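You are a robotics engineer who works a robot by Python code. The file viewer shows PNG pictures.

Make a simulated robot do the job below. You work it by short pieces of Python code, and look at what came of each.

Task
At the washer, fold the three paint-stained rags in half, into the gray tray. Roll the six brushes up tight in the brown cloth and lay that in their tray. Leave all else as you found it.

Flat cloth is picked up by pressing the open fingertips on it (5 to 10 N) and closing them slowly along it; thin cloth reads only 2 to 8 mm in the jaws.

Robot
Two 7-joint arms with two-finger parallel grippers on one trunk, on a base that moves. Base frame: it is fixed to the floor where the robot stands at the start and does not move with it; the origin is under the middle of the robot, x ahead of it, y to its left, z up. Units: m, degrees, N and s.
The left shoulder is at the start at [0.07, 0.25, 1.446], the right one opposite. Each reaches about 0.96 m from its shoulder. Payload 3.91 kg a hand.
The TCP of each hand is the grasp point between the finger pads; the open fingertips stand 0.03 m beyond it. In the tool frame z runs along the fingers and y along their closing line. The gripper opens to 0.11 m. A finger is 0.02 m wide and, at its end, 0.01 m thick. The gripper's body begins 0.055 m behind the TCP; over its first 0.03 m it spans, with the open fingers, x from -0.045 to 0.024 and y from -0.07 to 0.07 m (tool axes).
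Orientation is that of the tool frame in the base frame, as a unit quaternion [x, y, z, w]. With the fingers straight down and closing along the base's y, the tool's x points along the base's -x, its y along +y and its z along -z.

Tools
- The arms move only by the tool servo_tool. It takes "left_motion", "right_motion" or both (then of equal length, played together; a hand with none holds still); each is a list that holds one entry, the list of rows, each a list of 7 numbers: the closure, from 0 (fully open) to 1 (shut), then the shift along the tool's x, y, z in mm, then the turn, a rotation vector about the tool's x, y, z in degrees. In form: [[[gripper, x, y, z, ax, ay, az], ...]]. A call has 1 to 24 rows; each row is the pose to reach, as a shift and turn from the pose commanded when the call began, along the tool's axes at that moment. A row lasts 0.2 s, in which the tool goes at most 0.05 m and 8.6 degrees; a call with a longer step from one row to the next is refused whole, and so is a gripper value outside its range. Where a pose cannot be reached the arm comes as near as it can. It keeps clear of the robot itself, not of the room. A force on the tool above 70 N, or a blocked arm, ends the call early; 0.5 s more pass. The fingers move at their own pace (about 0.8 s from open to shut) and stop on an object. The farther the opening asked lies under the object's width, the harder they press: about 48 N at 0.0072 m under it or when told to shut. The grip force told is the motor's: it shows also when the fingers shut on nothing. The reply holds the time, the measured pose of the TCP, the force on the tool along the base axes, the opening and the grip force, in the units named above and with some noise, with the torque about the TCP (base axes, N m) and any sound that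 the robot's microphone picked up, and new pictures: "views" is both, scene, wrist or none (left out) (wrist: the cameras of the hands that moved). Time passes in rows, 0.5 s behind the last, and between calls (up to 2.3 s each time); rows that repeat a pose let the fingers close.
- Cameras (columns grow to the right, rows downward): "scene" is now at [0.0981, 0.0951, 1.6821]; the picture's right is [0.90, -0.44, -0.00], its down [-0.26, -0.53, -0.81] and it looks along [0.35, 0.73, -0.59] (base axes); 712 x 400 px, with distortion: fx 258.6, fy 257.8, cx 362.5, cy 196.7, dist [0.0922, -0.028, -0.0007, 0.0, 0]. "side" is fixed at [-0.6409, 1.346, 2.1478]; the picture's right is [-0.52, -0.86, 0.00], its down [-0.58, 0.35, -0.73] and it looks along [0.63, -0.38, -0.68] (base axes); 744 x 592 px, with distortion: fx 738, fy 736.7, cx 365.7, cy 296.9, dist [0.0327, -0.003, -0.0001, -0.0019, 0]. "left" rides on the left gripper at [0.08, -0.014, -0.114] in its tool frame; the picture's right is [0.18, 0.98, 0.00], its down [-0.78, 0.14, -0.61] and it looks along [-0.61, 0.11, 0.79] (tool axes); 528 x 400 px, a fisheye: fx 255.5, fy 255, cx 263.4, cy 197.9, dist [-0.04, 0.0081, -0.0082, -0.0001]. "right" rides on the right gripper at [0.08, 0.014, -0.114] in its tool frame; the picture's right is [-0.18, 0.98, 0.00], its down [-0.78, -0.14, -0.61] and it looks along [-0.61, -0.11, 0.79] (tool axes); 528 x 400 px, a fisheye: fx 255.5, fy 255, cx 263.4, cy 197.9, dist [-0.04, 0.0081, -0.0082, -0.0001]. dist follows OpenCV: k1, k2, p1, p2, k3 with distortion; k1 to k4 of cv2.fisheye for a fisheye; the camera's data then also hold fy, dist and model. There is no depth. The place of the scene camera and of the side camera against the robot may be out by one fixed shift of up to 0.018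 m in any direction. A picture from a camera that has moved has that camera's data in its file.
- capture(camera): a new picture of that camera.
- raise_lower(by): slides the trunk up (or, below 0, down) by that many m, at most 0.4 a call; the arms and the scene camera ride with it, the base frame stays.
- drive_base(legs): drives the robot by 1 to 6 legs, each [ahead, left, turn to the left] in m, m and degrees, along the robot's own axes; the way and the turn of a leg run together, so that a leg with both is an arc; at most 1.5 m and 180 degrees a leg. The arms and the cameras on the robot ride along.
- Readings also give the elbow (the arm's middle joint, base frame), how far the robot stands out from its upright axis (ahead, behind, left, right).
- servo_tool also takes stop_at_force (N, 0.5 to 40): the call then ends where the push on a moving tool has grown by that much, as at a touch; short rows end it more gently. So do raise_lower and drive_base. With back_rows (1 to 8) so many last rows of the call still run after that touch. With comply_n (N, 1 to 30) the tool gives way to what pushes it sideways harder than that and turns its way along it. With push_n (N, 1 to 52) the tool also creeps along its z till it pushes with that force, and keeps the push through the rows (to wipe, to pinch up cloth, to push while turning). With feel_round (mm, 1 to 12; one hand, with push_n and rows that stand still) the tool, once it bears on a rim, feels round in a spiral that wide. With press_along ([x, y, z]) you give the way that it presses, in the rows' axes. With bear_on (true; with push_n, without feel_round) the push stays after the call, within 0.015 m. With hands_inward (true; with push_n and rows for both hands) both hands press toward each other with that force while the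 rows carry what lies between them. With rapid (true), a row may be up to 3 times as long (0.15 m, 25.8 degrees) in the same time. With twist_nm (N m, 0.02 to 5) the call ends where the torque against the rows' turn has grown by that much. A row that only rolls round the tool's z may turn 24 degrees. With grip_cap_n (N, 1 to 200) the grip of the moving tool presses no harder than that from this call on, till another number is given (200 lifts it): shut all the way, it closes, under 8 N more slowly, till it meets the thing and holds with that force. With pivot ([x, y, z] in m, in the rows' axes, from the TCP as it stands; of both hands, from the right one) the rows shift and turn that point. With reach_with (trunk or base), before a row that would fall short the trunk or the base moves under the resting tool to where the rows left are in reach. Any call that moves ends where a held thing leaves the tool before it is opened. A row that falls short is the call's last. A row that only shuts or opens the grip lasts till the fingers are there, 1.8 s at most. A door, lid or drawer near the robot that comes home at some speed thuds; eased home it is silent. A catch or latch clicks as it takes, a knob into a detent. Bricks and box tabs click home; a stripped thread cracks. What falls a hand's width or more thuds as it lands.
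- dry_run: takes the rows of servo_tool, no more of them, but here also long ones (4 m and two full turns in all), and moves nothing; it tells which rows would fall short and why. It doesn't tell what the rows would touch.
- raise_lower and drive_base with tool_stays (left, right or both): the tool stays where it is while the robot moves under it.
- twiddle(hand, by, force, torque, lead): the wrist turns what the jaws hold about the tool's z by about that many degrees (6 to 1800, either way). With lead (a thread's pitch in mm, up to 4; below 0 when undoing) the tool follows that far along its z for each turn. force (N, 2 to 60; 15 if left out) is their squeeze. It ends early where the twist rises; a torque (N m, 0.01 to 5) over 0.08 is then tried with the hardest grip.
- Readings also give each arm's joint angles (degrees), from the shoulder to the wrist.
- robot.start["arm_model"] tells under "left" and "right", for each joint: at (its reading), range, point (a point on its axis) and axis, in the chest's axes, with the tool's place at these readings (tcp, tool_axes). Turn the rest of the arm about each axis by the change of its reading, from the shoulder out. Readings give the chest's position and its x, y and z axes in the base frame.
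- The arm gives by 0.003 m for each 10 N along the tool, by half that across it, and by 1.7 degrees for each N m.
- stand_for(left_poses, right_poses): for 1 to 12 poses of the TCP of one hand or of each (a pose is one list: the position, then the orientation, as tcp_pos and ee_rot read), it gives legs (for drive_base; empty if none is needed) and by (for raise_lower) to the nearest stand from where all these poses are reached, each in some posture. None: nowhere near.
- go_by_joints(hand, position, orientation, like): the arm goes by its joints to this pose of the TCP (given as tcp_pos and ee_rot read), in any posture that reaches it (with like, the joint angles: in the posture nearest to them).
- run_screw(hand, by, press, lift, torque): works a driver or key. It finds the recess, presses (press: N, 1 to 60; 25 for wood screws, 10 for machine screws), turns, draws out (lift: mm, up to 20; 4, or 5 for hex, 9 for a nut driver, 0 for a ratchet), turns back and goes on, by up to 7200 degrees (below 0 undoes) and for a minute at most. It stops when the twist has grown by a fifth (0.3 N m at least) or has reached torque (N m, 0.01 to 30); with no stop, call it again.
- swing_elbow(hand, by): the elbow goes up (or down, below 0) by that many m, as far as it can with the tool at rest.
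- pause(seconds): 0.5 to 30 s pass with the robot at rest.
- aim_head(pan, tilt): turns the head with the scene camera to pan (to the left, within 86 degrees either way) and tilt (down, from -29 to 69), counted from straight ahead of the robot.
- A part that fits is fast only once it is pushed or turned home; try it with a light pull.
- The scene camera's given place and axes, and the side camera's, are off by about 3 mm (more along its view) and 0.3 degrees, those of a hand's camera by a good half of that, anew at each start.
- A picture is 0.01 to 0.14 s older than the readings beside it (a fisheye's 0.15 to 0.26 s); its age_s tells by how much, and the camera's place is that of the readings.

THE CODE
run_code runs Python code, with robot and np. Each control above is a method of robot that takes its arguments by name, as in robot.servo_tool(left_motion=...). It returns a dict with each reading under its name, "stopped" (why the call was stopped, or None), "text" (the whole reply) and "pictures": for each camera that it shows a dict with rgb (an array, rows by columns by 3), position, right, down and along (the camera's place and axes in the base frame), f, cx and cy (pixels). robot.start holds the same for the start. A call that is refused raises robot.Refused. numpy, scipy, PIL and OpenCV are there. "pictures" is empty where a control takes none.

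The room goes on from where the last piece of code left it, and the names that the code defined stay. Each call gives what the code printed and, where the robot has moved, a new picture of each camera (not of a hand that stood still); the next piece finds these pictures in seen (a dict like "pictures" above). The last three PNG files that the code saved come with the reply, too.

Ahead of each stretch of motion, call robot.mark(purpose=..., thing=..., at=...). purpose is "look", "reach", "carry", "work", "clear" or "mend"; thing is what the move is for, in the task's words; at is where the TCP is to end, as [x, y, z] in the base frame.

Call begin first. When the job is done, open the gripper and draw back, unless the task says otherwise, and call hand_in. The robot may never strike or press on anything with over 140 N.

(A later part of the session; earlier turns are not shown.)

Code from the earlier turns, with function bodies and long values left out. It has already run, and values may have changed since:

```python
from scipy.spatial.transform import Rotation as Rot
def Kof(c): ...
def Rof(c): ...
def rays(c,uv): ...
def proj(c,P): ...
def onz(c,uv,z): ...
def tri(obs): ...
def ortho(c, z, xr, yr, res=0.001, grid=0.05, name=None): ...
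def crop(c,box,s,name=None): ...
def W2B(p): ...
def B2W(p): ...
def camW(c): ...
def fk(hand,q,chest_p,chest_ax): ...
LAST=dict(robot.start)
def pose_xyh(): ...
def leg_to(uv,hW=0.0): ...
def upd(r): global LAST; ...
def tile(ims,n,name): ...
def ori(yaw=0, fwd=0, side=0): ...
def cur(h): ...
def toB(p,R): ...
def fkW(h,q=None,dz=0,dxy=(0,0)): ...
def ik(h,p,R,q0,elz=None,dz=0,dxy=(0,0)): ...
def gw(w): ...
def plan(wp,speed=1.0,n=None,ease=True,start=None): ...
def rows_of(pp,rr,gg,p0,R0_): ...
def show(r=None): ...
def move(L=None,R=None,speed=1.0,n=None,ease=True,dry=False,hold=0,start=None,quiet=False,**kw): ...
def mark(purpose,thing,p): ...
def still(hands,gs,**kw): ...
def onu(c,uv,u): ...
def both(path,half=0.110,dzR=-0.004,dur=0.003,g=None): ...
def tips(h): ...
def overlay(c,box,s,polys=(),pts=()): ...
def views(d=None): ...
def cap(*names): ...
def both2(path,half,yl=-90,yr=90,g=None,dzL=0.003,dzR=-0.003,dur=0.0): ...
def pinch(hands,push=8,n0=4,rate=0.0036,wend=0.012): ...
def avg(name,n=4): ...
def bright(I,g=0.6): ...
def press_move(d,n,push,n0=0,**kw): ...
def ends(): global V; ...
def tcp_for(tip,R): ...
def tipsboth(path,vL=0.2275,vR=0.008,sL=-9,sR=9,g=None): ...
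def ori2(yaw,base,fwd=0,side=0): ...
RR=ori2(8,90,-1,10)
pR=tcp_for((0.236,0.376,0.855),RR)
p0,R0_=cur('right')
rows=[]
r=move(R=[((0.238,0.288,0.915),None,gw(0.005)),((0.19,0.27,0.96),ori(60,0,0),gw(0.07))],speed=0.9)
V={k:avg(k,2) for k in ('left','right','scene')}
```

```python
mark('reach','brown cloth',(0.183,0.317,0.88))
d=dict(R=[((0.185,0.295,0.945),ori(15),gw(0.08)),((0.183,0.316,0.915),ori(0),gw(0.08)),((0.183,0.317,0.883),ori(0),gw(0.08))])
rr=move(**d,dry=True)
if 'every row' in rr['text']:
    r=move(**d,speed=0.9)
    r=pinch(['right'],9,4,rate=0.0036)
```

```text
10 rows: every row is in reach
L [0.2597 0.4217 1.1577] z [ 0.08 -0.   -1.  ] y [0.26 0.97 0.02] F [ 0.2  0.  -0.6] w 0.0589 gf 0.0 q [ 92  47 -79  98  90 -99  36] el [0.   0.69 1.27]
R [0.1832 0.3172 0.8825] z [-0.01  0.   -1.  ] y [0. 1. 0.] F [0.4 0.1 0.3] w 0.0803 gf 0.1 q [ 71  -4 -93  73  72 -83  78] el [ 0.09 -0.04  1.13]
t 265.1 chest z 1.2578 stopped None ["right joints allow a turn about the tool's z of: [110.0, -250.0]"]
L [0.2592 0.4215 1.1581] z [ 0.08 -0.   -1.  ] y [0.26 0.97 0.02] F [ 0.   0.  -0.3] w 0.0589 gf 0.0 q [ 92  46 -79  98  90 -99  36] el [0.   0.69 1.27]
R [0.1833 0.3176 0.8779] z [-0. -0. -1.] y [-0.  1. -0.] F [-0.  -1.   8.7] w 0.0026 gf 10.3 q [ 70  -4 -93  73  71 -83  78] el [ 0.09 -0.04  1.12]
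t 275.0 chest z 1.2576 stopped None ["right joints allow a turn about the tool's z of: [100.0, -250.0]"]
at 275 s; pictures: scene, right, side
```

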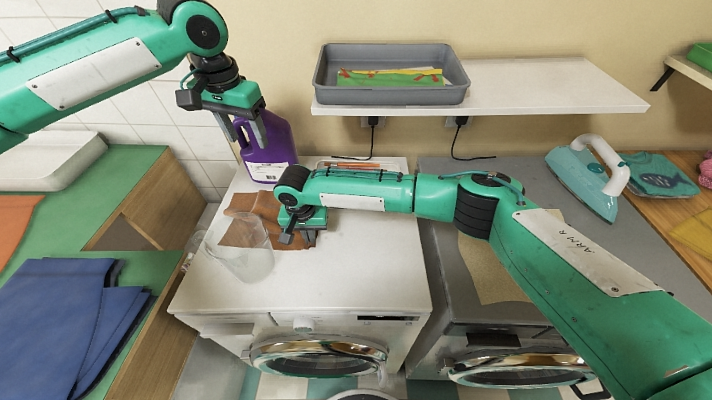

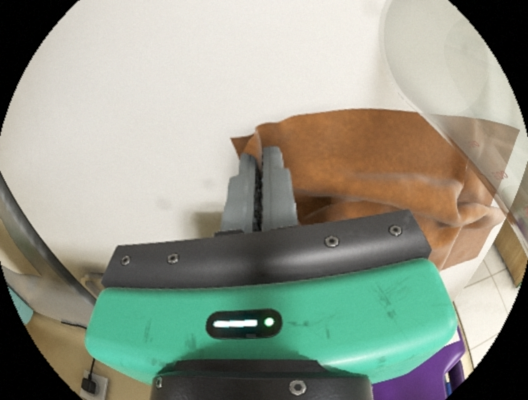

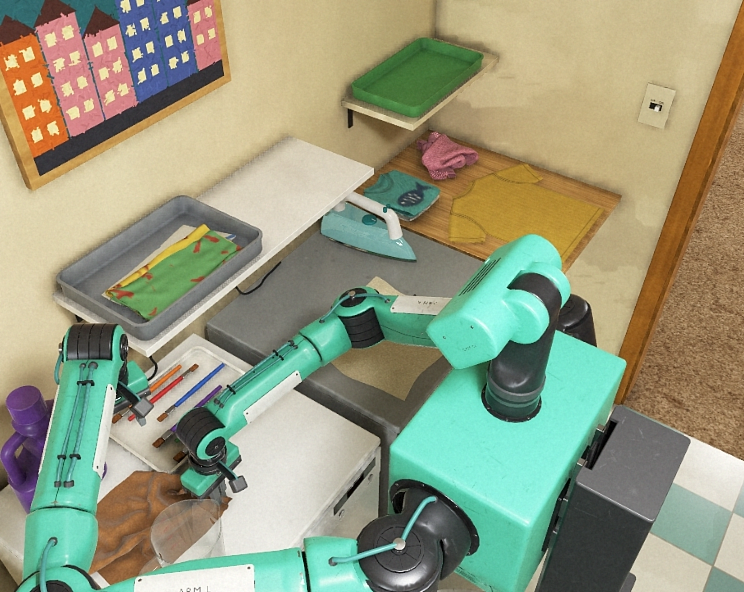

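```python
mark('carry','brown cloth',(0.135,0.14,0.89))
r=move(R=[((0.178,0.26,0.892),ori(12)),((0.135,0.145,0.889),ori(50))],speed=0.6)
V={k:avg(k,2) for k in ('left','scene','side')}
tile([ortho(V['left'],0.857,(0.04,0.44),(0.08,0.6),res=0.0007,grid=0.02),ortho(V['side'],0.853,(0.04,0.44),(0.08,0.6),res=0.0007,grid=0.02)],2,'a.png')
```

```text
L [0.2596 0.4213 1.1579] z [ 0.08 -0.   -1.  ] y [0.26 0.97 0.02] F [ 0.1 -0.  -0.7] w 0.0589 gf 0.0 q [ 92  47 -79  98  90 -99  36] el [0.   0.69 1.27]
R [0.1335 0.1445 0.885 ] z [-0.  0. -1.] y [-0.76  0.65  0.  ] F [0.4 0.1 0.3] w 0.0023 gf 10.3 q [ 74  22 -98 104  71 -80  35] el [ 0.07 -0.22  1.15]
t 277.9 chest z 1.2578 stopped None ["right joints allow a turn about the tool's z of: [160.0, -210.0]"]
at 278 s; pictures: scene, right, side, a.png
```

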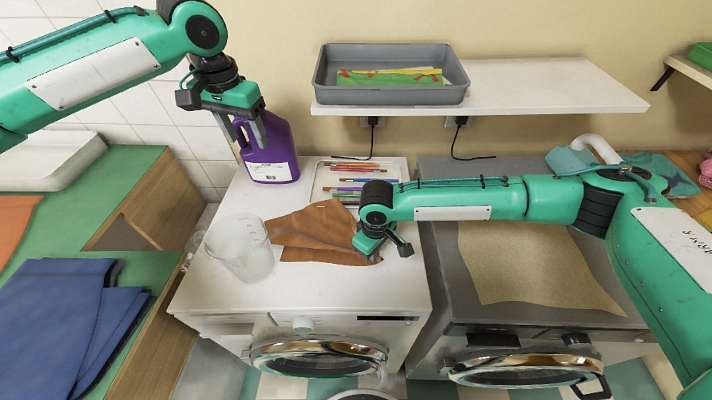

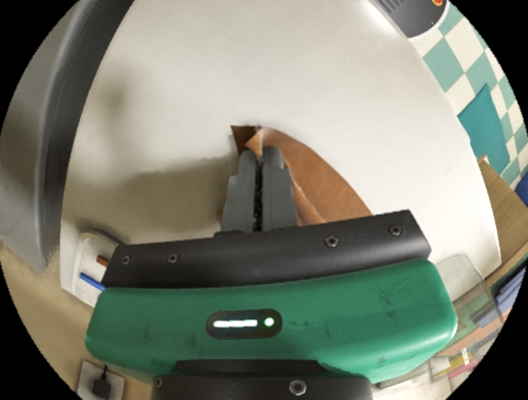

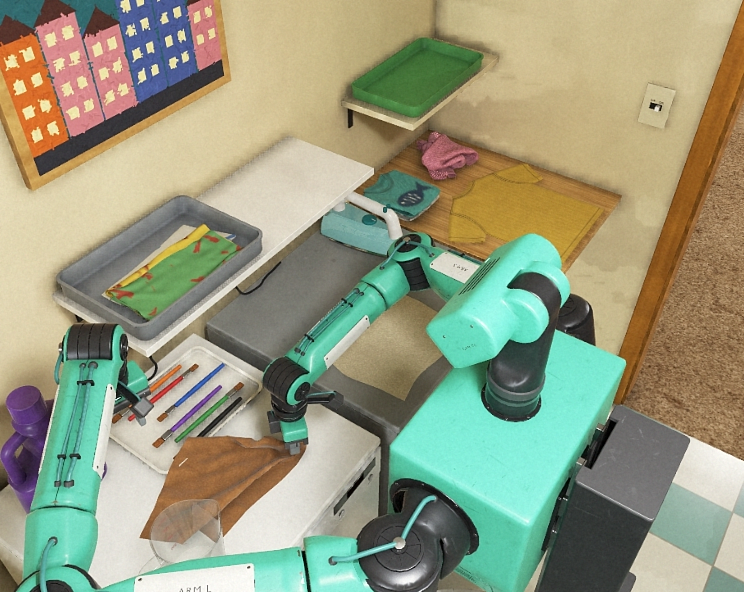

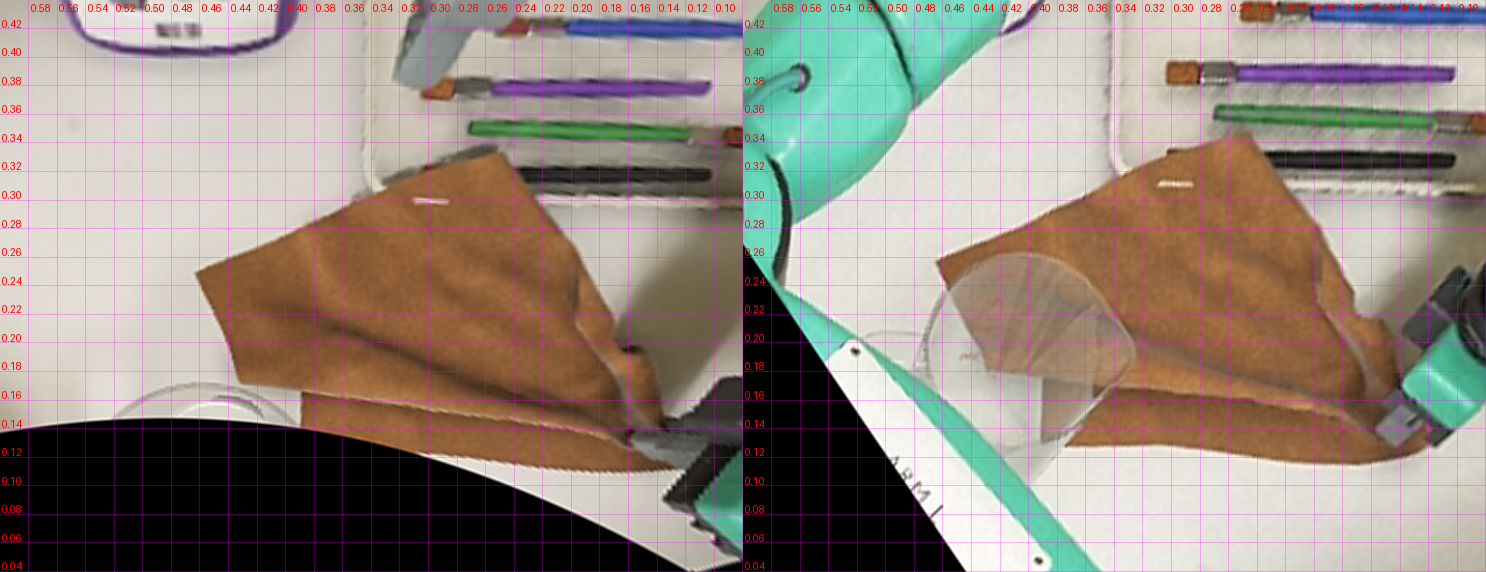

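```python
mark('carry','brown cloth',(0.12,0.05,1.33))
d=dict(R=[((0.15,0.16,1.0),ori(62,0,5),1.0),((0.15,0.14,1.16),ori(80,0,18)),((0.12,0.05,1.335),ori(90,0,35))],
       L=[((0.23,0.40,1.165),ori(-40,3,-12),gw(0.06)),((0.18,0.36,1.16),ori(-68,1,-32)),((0.12,0.29,1.14),ori(-90,0,-55))])
rr=move(**d,dry=True)
if 'every row' in rr['text']: r=move(**d,speed=0.8)
V={k:avg(k,2) for k in ('left','scene','side','right')}
tile([crop(V['scene'],(330,90,490,290),4),crop(V['side'],(220,200,420,450),3.2)],2,'a.png')
```

```text
14 rows: every row is in reach
L [0.121  0.2896 1.141 ] z [-0.   -0.82 -0.58] y [ 1.  0. -0.] F [ 1.7  0.2 -0.5] w 0.0589 gf 0.1 q [ 64  58 -60 123 112 -56 -36] el [-0.08  0.75  1.17]
R [0.1207 0.0487 1.3341] z [-0.    0.57 -0.82] y [-1. -0.  0.] F [ 0.6  0.3 -0.2] w 0.0023 gf 10.1 q [ 96  45 -59 111 119 -87 -15] el [ 0.   -0.36  1.3 ]
t 282.4 chest z 1.2568 stopped None ["left joints allow a turn about the tool's z of: [140.0, -250.0]", "right joints allow a turn about the tool's z of: [200.0, -160.0]"]
at 284 s; pictures: scene, right, left, side, a.png
```

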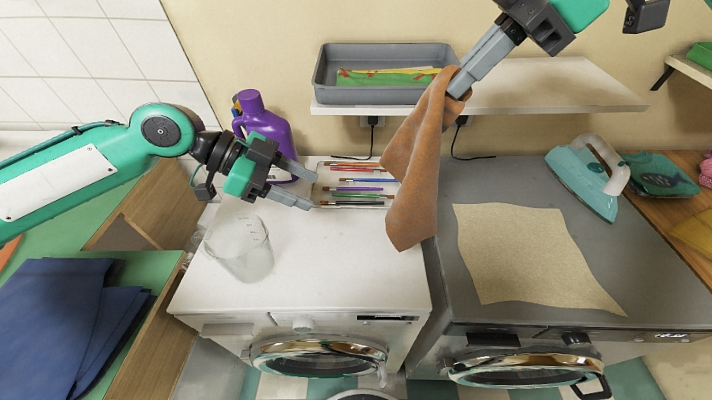

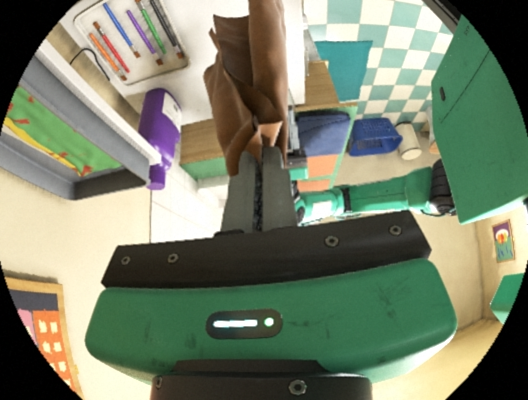

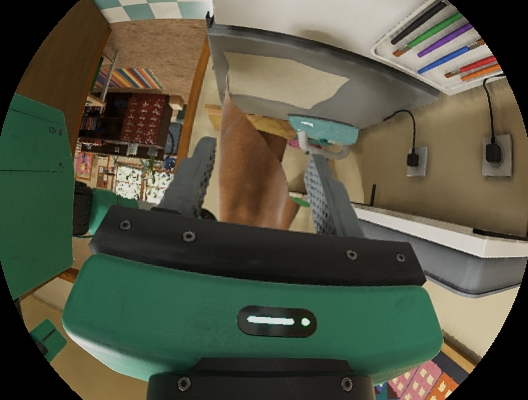

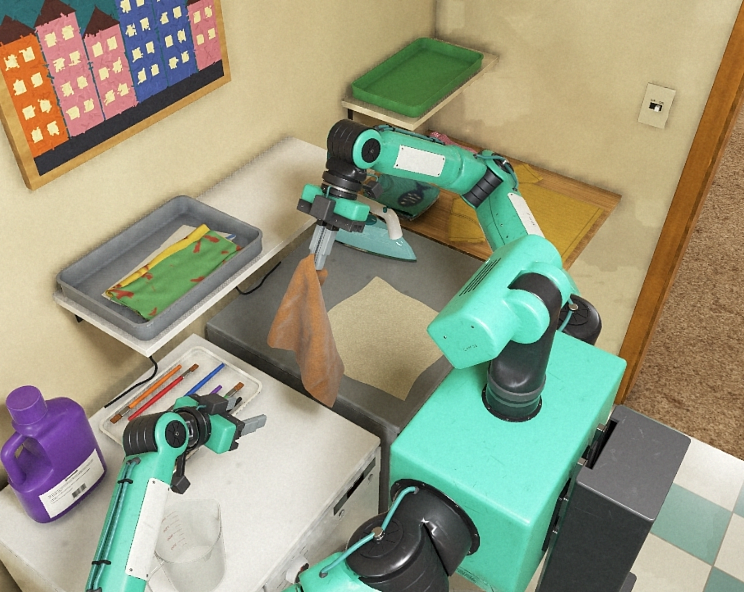

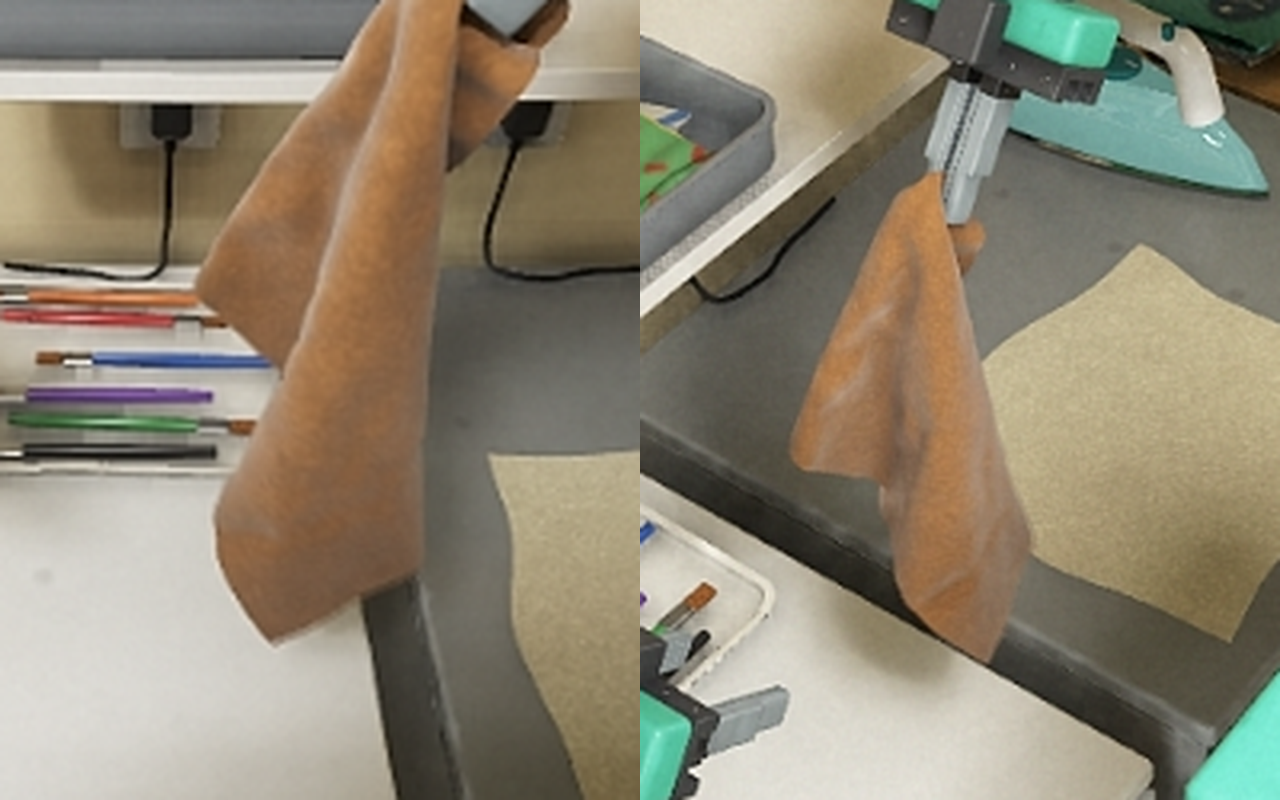

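```python
V={k:avg(k,3) for k in ('left','scene','side','right')}
tile([bright(crop(V['right'],(185,0,315,190),5.5),0.65),bright(crop(V['left'],(200,80,330,240),5.5),0.65)],2,'a.png')
print(tri([(V['scene'],(398.5,251)),(V['side'],(329.5,407))]), tri([(V['scene'],(379,163)),(V['side'],(268,344))]))
```

```text
(array([0.0739, 0.1001, 0.9953]), [0.0018, 0.0018]) (array([0.1792, 0.142 , 1.1466]), [0.0032, 0.0032])
at 284 s; pictures: a.png
```

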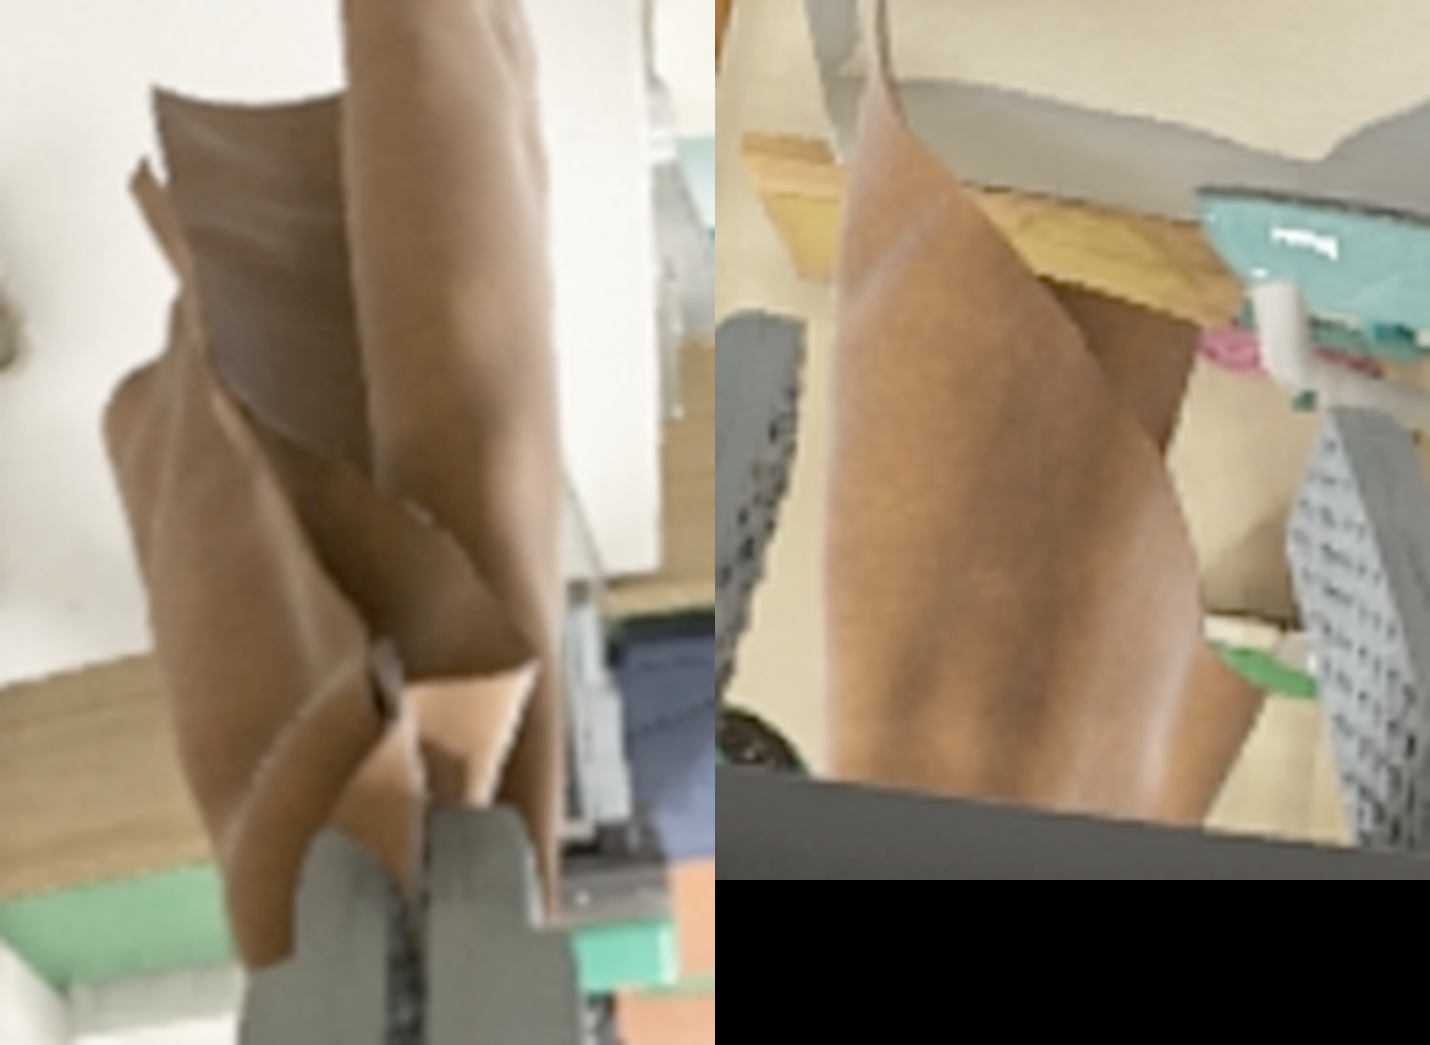

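```python
for a in [(213,16),(211,28.5)]:
    for b in [(288,139),(299.5,204)]:
        p,e=tri([(V['right'],a),(V['left'],b)]); print(a,b,p,e,'dist',np.linalg.norm(p-cur('right')[0]).round(3),proj(V['scene'],p).round(),proj(V['side'],p).round())
for a in [(204,78),(216,55),(223,70)]:
    print(a,[ (V['right']['position']+rays(V['right'],a)[0]*t).round(3) for t in (0.2,0.25,0.3)])
print(proj(V['right'],[[0.1792,0.142,1.1466],[0.0739,0.1001,0.9953]]),proj(V['left'],[[0.1792,0.142,1.1466],[0.0739,0.1001,0.9953]]))
```

```text
(213, 16) (288, 139) [0.1649 0.0885 1.0707] [0.001, 0.001] dist 0.27 [[404. 194.]] [[295. 359.]]
(213, 16) (299.5, 204) [0.1761 0.0563 1.1495] [0.0256, 0.0256] dist 0.193 [[425. 161.]] [[298. 319.]]
(211, 28.5) (288, 139) [0.1671 0.1046 1.0754] [0.0062, 0.0062] dist 0.269 [[396. 191.]] [[289. 362.]]
(211, 28.5) (299.5, 204) [0.1777 0.0701 1.1497] [0.0207, 0.0207] dist 0.194 [[418. 161.]] [[293. 322.]]
(204, 78) [array([0.157, 0.05 , 1.238]), array([0.169, 0.083, 1.202]), array([0.182, 0.116, 1.167])]
(216, 55) [array([0.145, 0.04 , 1.226]), array([0.154, 0.07 , 1.187]), array([0.163, 0.1  , 1.148])]
(223, 70) [array([0.142, 0.05 , 1.234]), array([0.151, 0.083, 1.197]), array([0.159, 0.116, 1.161])]
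[[213.0219  80.1021]
 [275.7453 -10.7725]] [[300.6691 197.6703]
 [232.1055  75.7582]]
at 284 s; pictures: none, as the robot has not moved
```

```python
mark('work','brown cloth',(0.13,0.0,1.27))
d=dict(R=[((0.14,-0.02,1.27),ori(90,12,-38))])
rr=move(**d,dry=True)
print(ik('right',np.array((0.14,-0.02,1.27)),ori(90,12,-38),LAST['right_joint angles'],elz=1.45))
if 'every row' in rr['text']: r=move(**d)
V={k:avg(k,2) for k in ('left','scene','side','right')}
```

```text
11 rows: every row is in reach
(array([ 127.,   28., -107.,  112.,  101., -115.,  -12.]), 0.0, array([ 0.008, -0.256,  1.469]))
L [0.1206 0.2893 1.1409] z [-0.   -0.82 -0.58] y [ 1. -0. -0.] F [ 1.4  0.1 -0.5] w 0.0589 gf 0.1 q [ 64  58 -60 123 112 -56 -36] el [-0.08  0.75  1.17]
R [ 0.14   -0.0197  1.2702] z [ 0.17 -0.61 -0.77] y [-0.98 -0.   -0.21] F [ 0.5 -0.2 -0.2] w 0.0023 gf 9.4 q [ 132   27 -113  113  104 -110  -13] el [-0.01 -0.25  1.5 ]
t 286.7 chest z 1.2573 stopped None ["right joints allow a turn about the tool's z of: [200.0, -160.0]"]
at 288 s; pictures: scene, right, side
```

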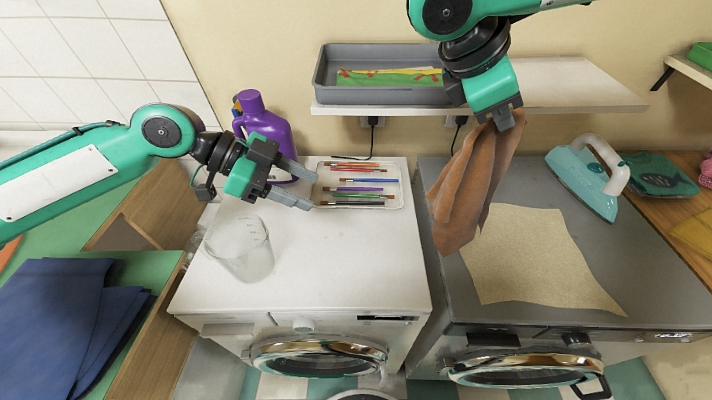

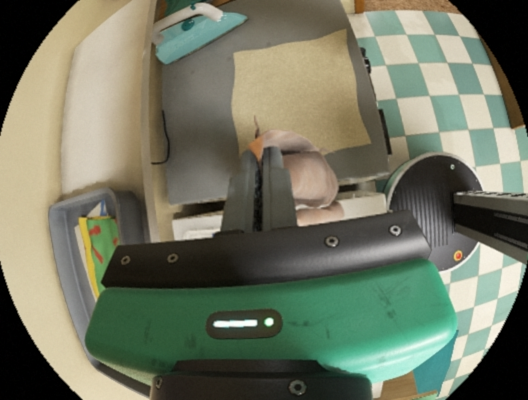

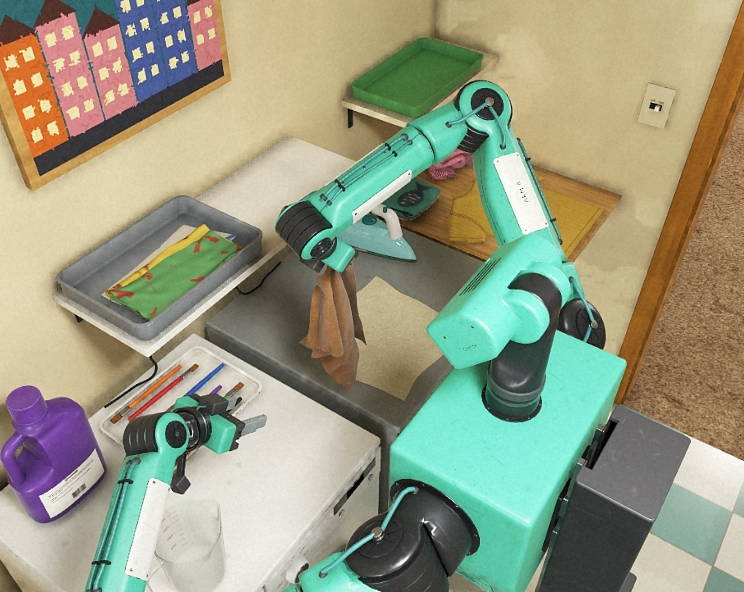

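```python
V={k:avg(k,4) for k in ('left','scene','side')}
tile([bright(crop(V['scene'],(410,110,530,270),4.5),0.8),bright(crop(V['side'],(285,255,385,400),5),0.8),bright(crop(V['left'],(215,80,325,240),4.5),0.7)],3,'a.png')
```

```text
at 289 s; pictures: a.png
```

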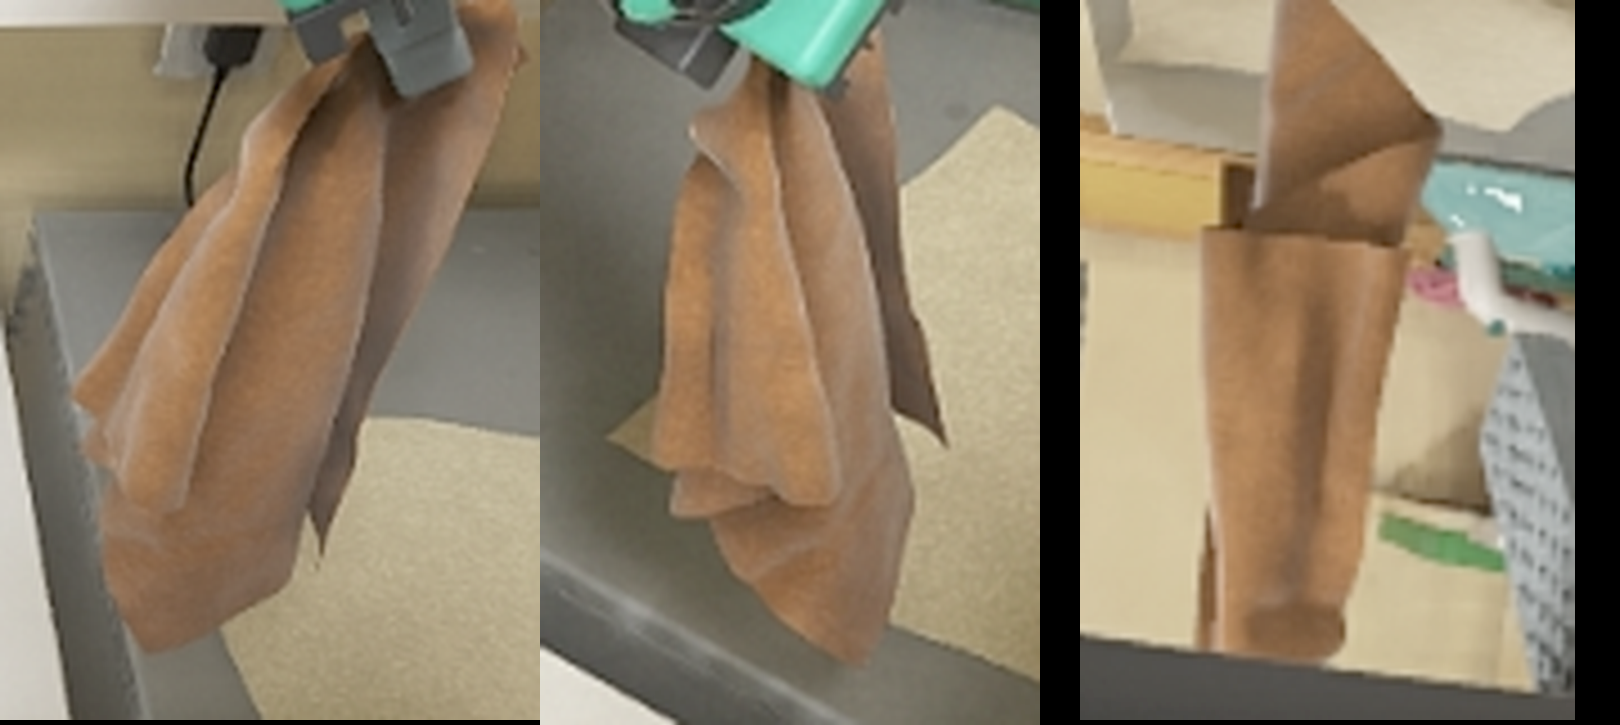

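```python
B=tri([(V['scene'],(426.5,198)),(V['side'],(308,346)),(V['left'],(288,136))]); F=tri([(V['scene'],(450,222)),(V['side'],(343.5,355)),(V['left'],(242.5,130))]); L2=tri([(V['side'],(312,357)),(V['left'],(295,108))])
print(B,F,L2)
p0,R0_=cur('right')
mark('work','brown cloth',(0.13,0.06,1.29))
d=dict(R=[((0.135,0.02,1.28),Rot.from_euler('z',50,degrees=True)*R0_),((0.13,0.06,1.29),Rot.from_euler('z',100,degrees=True)*R0_)])
rr=move(**d,dry=True)
if 'every row' in rr['text']: r=move(**d)
V={k:avg(k,4) for k in ('left','scene','side')}
tile([bright(crop(V['scene'],(350,90,480,280),4),0.8),bright(crop(V['side'],(255,255,365,430),4.4),0.8),bright(crop(V['left'],(200,60,330,240),4.2),0.7)],3,'a.png')
```

```text
(array([0.172 , 0.0369, 1.0543]), [0.0033, 0.0031, 0.0005]) (array([0.1027, 0.0069, 1.0517]), [0.0052, 0.005, 0.0032]) (array([0.1817, 0.0173, 0.9997]), [0.0013, 0.0013])
15 rows: every row is in reach
L [0.1204 0.2887 1.141 ] z [-0.   -0.82 -0.58] y [ 1.  0. -0.] F [ 1.4  0.1 -0.5] w 0.0589 gf 0.1 q [ 64  58 -60 123 112 -56 -36] el [-0.08  0.75  1.17]
R [0.1306 0.0593 1.2892] z [ 0.57  0.28 -0.77] y [ 0.17 -0.96 -0.22] F [ 0.5 -0.4 -0.3] w 0.0023 gf 9.1 q [ 130   45 -101  129   89  -66  -97] el [-0.06 -0.36  1.45]
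t 292.5 chest z 1.2563 stopped None ["right joints allow a turn about the tool's z of: [270.0, -70.0]"]
at 294 s; pictures: scene, right, side, a.png
```

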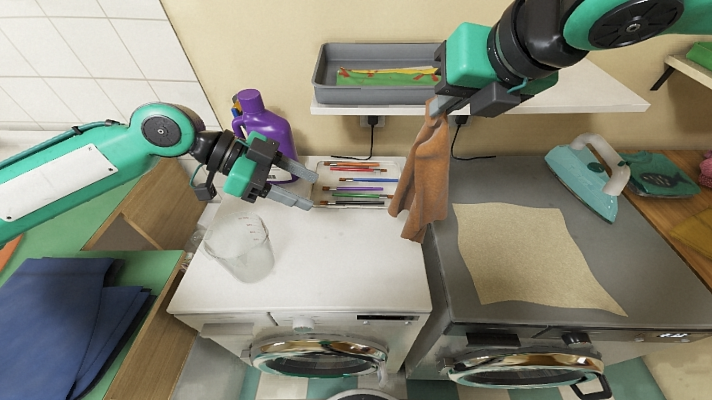

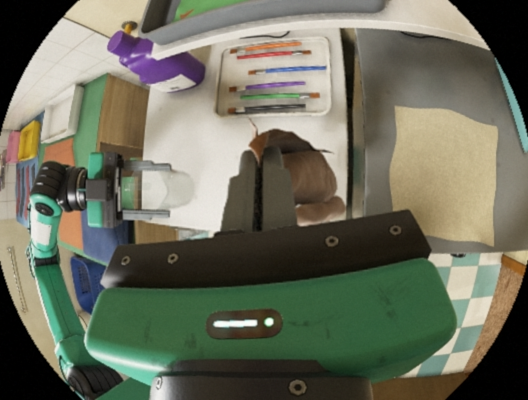

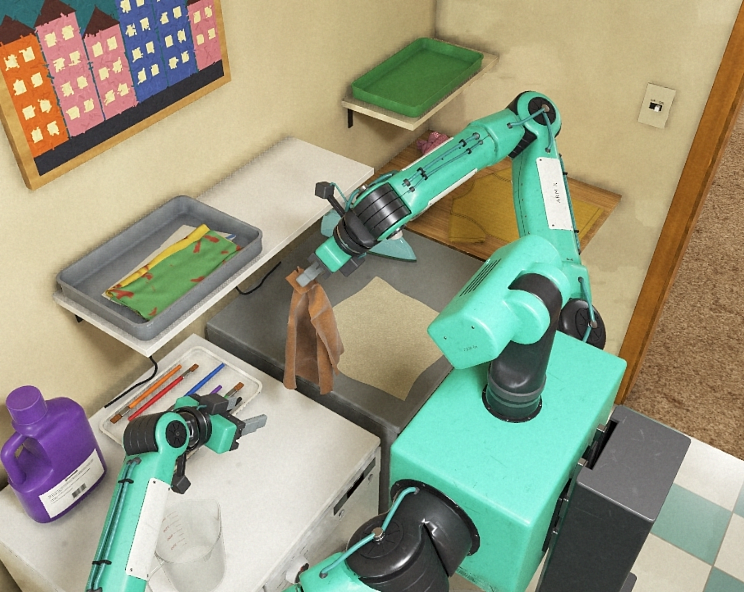

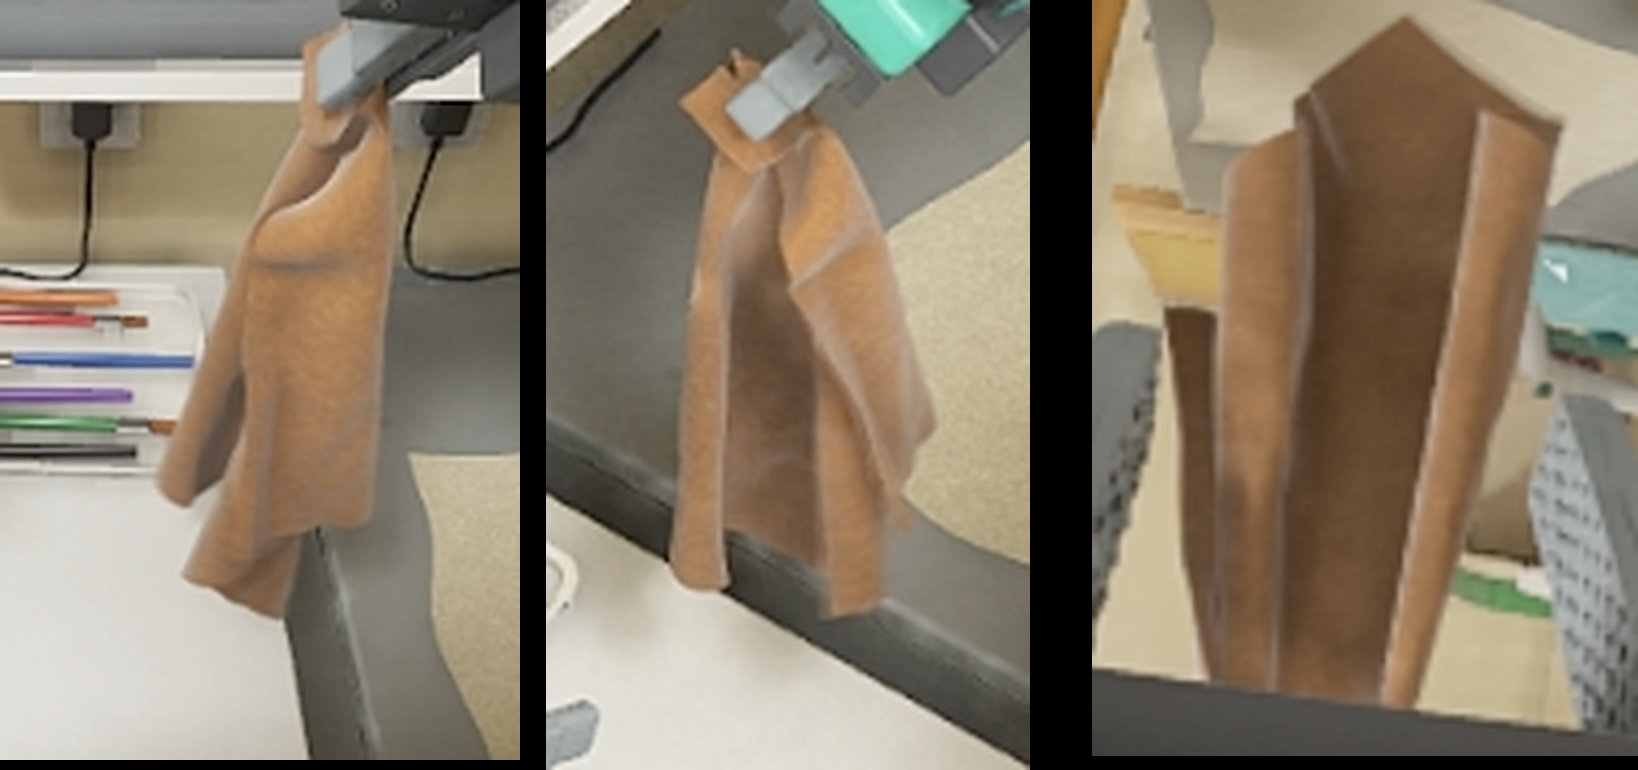

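```python
pred=cur('right')[0]+Rot.from_euler('z',100,degrees=True).apply(np.array([B[0],F[0],L2[0]])-p0); print(pred)
for k in ('scene','side','left'): print(k,proj(V[k],pred).round(1))
print('B',tri([(V['scene'],(413.5,225)),(V['side'],(337.5,375)),(V['left'],(218,134))]))
print('lobe low',tri([(V['scene'],(396,234)),(V['side'],(320.5,395)),(V['left'],(249,90))]))
print('kink',tri([(V['scene'],(413,153)),(V['side'],(311,321))]))
tile([overlay(V['scene'],(385,170,455,255),9,pts=pred),overlay(V['side'],(300,320,360,400),9,pts=pred),overlay(V['left'],(205,80,265,180),7.5,pts=pred)],3,'a.png')
```

```text
[[0.0694 0.0811 1.0733]
 [0.1109 0.018  1.0707]
 [0.087  0.094  1.0187]]
scene [[413.6 230.4]
 [443.1 213.7]
 [402.2 238.4]]
side [[336.6 376.7]
 [338.7 348.7]
 [326.2 395.2]]
left [[219.6 131.3]
 [247.8 141.2]
 [238.9  93.5]]
B (array([0.0699, 0.0818, 1.0801]), [0.0056, 0.0029, 0.0032])
lobe low (array([0.0989, 0.1024, 1.016 ]), [0.003, 0.0039, 0.0017])
kink (array([0.107 , 0.1003, 1.2215]), [0.0024, 0.0024])
at 294 s; pictures: a.png
```

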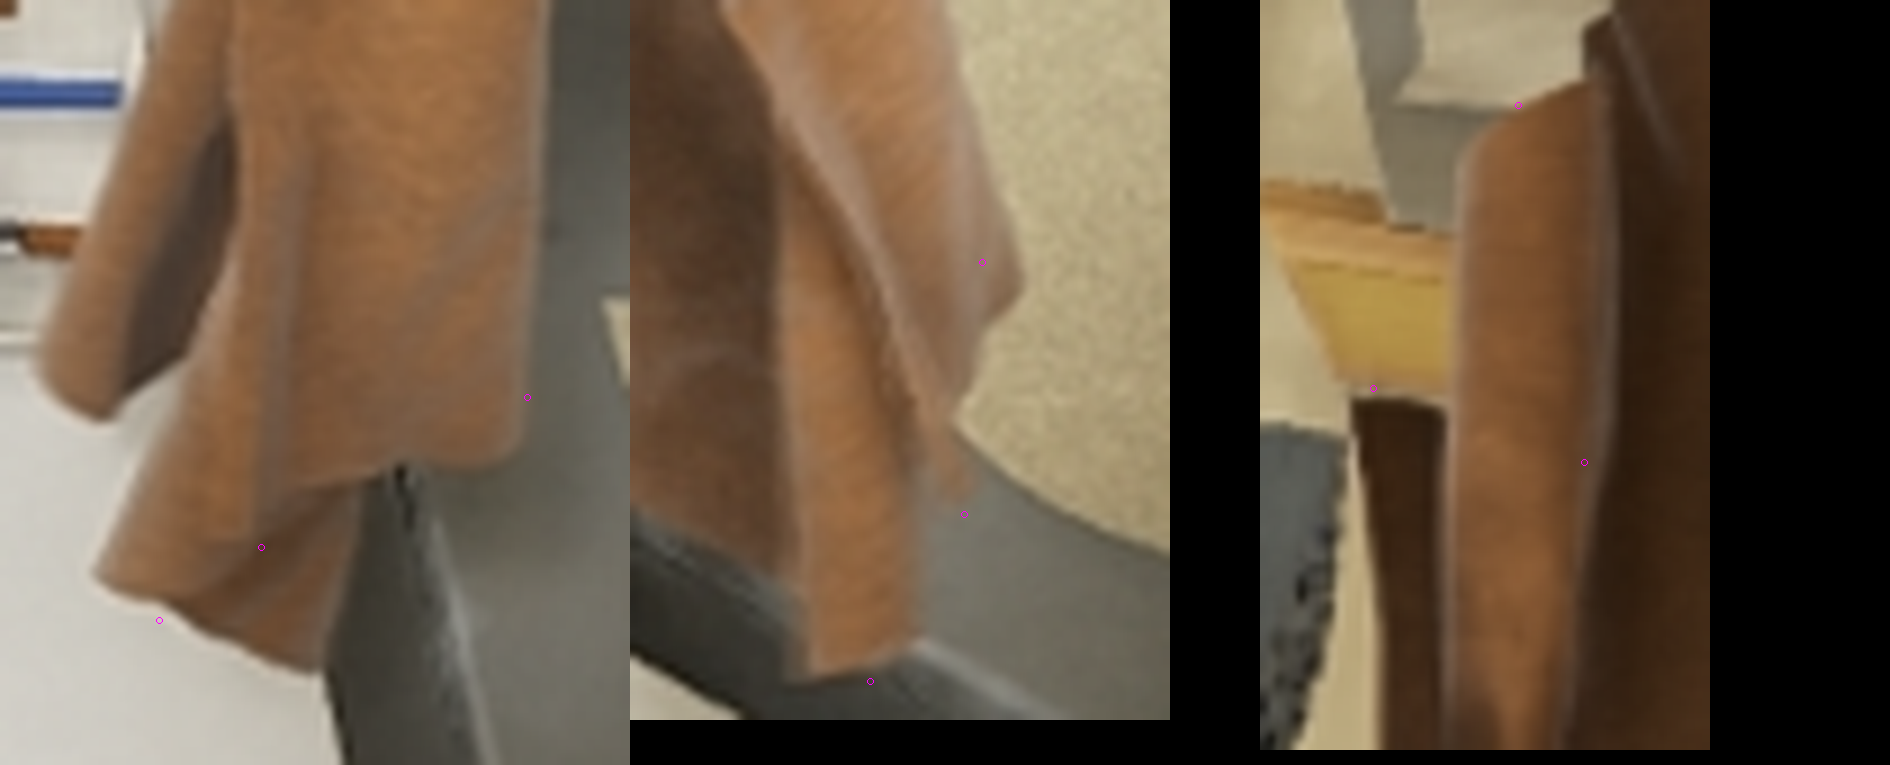

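```python
RL=ori2(28,-90,0,-78); zl=RL.apply([0,0,1]); yl=RL.apply([0,1,0])
Bc=np.array([0.068,0.088,1.077]); tipG=Bc+zl*0.028+[0,0,0.024]-yl*0.005
mark('reach','brown cloth',tcp_for(tipG,RL))
d=dict(L=[(tcp_for(tipG-zl*0.07,RL),RL,gw(0.024))])
rr=move(**d,dry=True)
if 'every row' in rr['text']: r=move(**d,speed=0.8)
V={k:avg(k,3) for k in ('left','scene','side')}
gp=[[tipG+RL.apply([x,s*y,0]) for x,y in ((-.01,.012),(.01,.012),(.01,.022),(-.01,.022))] for s in (-1,1)]
tile([overlay(V['scene'],(340,160,460,270),6,polys=gp,pts=[Bc]),bright(overlay(V['left'],(190,60,340,230),5,polys=gp,pts=[Bc]),0.7)],2,'a.png')
```

```text
7 rows: left hand would fall short: row 6, 7 (row 6: joint 4 at its end (1 is at the shoulder); short by 0.006 m and 1.0 degrees; the last pose is in reach with the trunk moved by 0.05 m; with reach_with the robot looks for a place from which the rows are in reach)
at 294 s; pictures: scene, side, a.png
```

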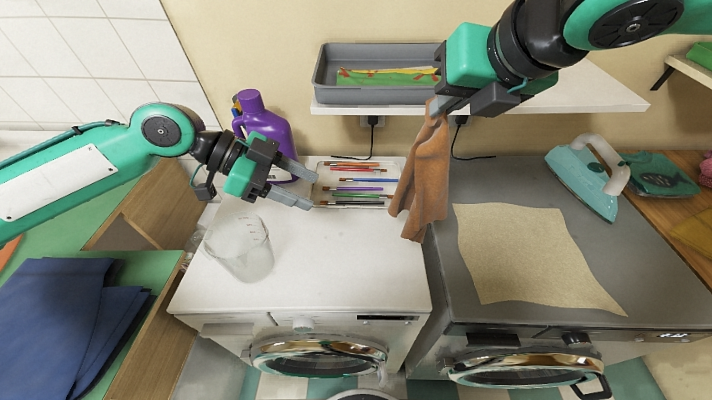

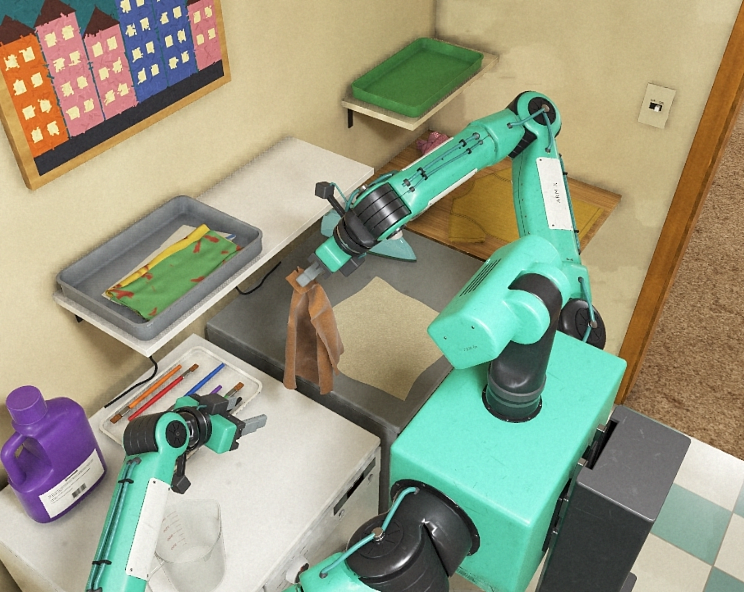

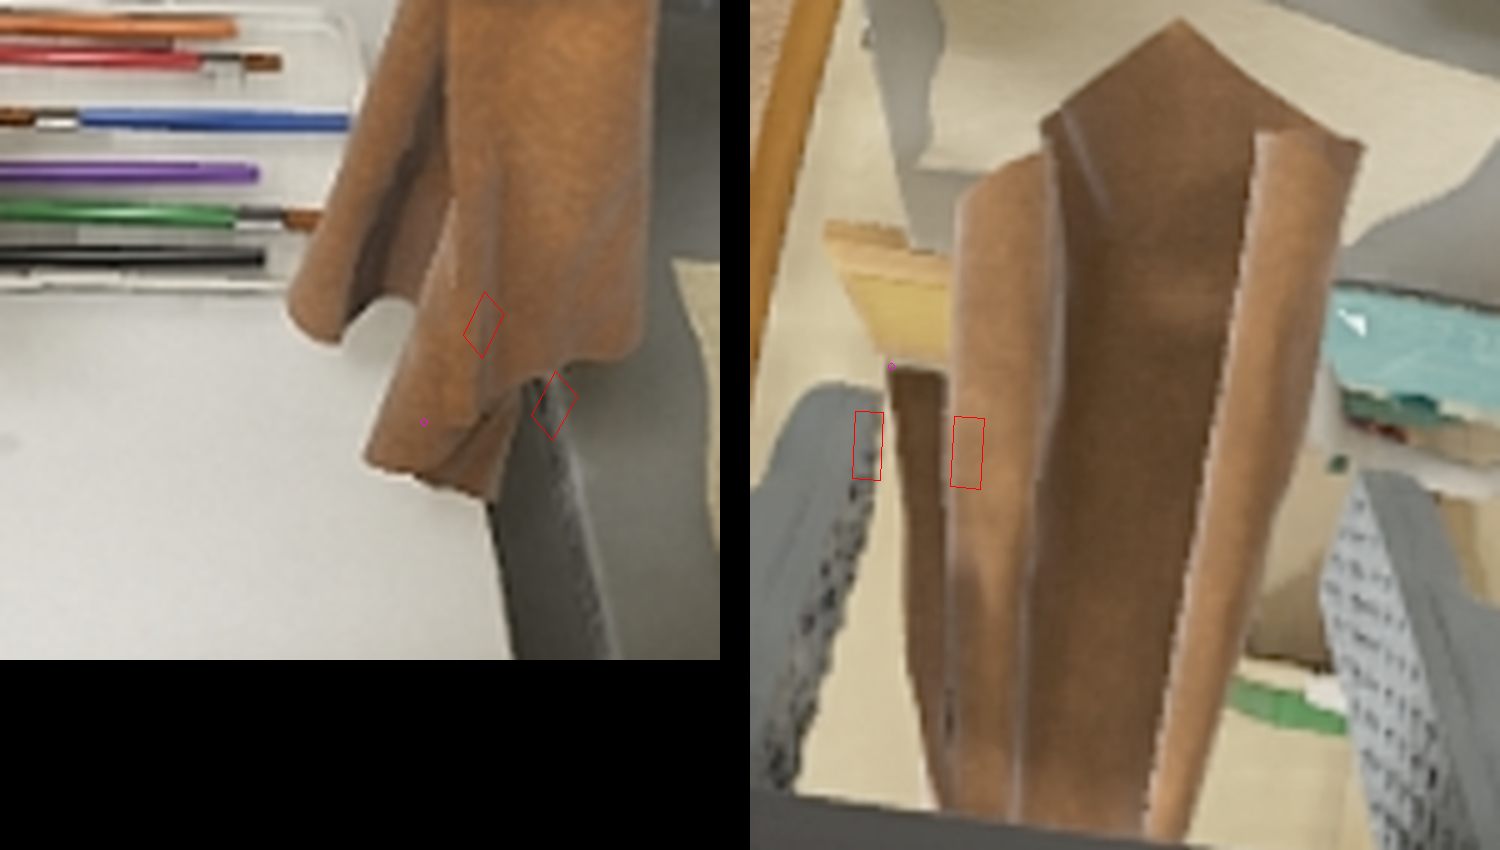

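```python
sh=np.array([0.05,0,0]); Bc=Bc+sh; tipG=tipG+sh
d=dict(L=[(tcp_for(tipG-zl*0.07,RL),RL,gw(0.024))],R=[(cur('right')[0]+sh,)])
rr=move(**d,dry=True)
if 'every row' in rr['text']: r=move(**d,speed=0.8,hold=2)
V={k:avg(k,3) for k in ('left','scene','side')}
gp=[[tipG+RL.apply([x,s*y,0]) for x,y in ((-.01,.012),(.01,.012),(.01,.022),(-.01,.022))] for s in (-1,1)]
tile([overlay(V['scene'],(330,140,450,250),6,polys=gp,pts=[Bc]),bright(overlay(V['left'],(190,60,340,230),5,polys=gp,pts=[Bc]),0.7)],2,'a.png')
```

```text
7 rows: every row is in reach
L [0.0803 0.1477 1.1169] z [ 0.46 -0.86 -0.2 ] y [0.88 0.47 0.  ] F [ 2.   0.8 -0.7] w 0.0229 gf 0.2 q [ 39  38 -58 138  29 -41  29] el [-0.07  0.65  1.01]
R [0.1801 0.0595 1.2897] z [ 0.57  0.27 -0.77] y [ 0.17 -0.96 -0.21] F [ 0.4  0.  -0.2] w 0.0023 gf 9.9 q [ 127   44 -102  122   87  -65 -102] el [-0.04 -0.35  1.44]
t 296.3 chest z 1.2569 stopped None ["left joints allow a turn about the tool's z of: [320.0, -180.0]", "right joints allow a turn about the tool's z of: [270.0, -70.0]"]
at 297 s; pictures: scene, right, left, side, a.png
```

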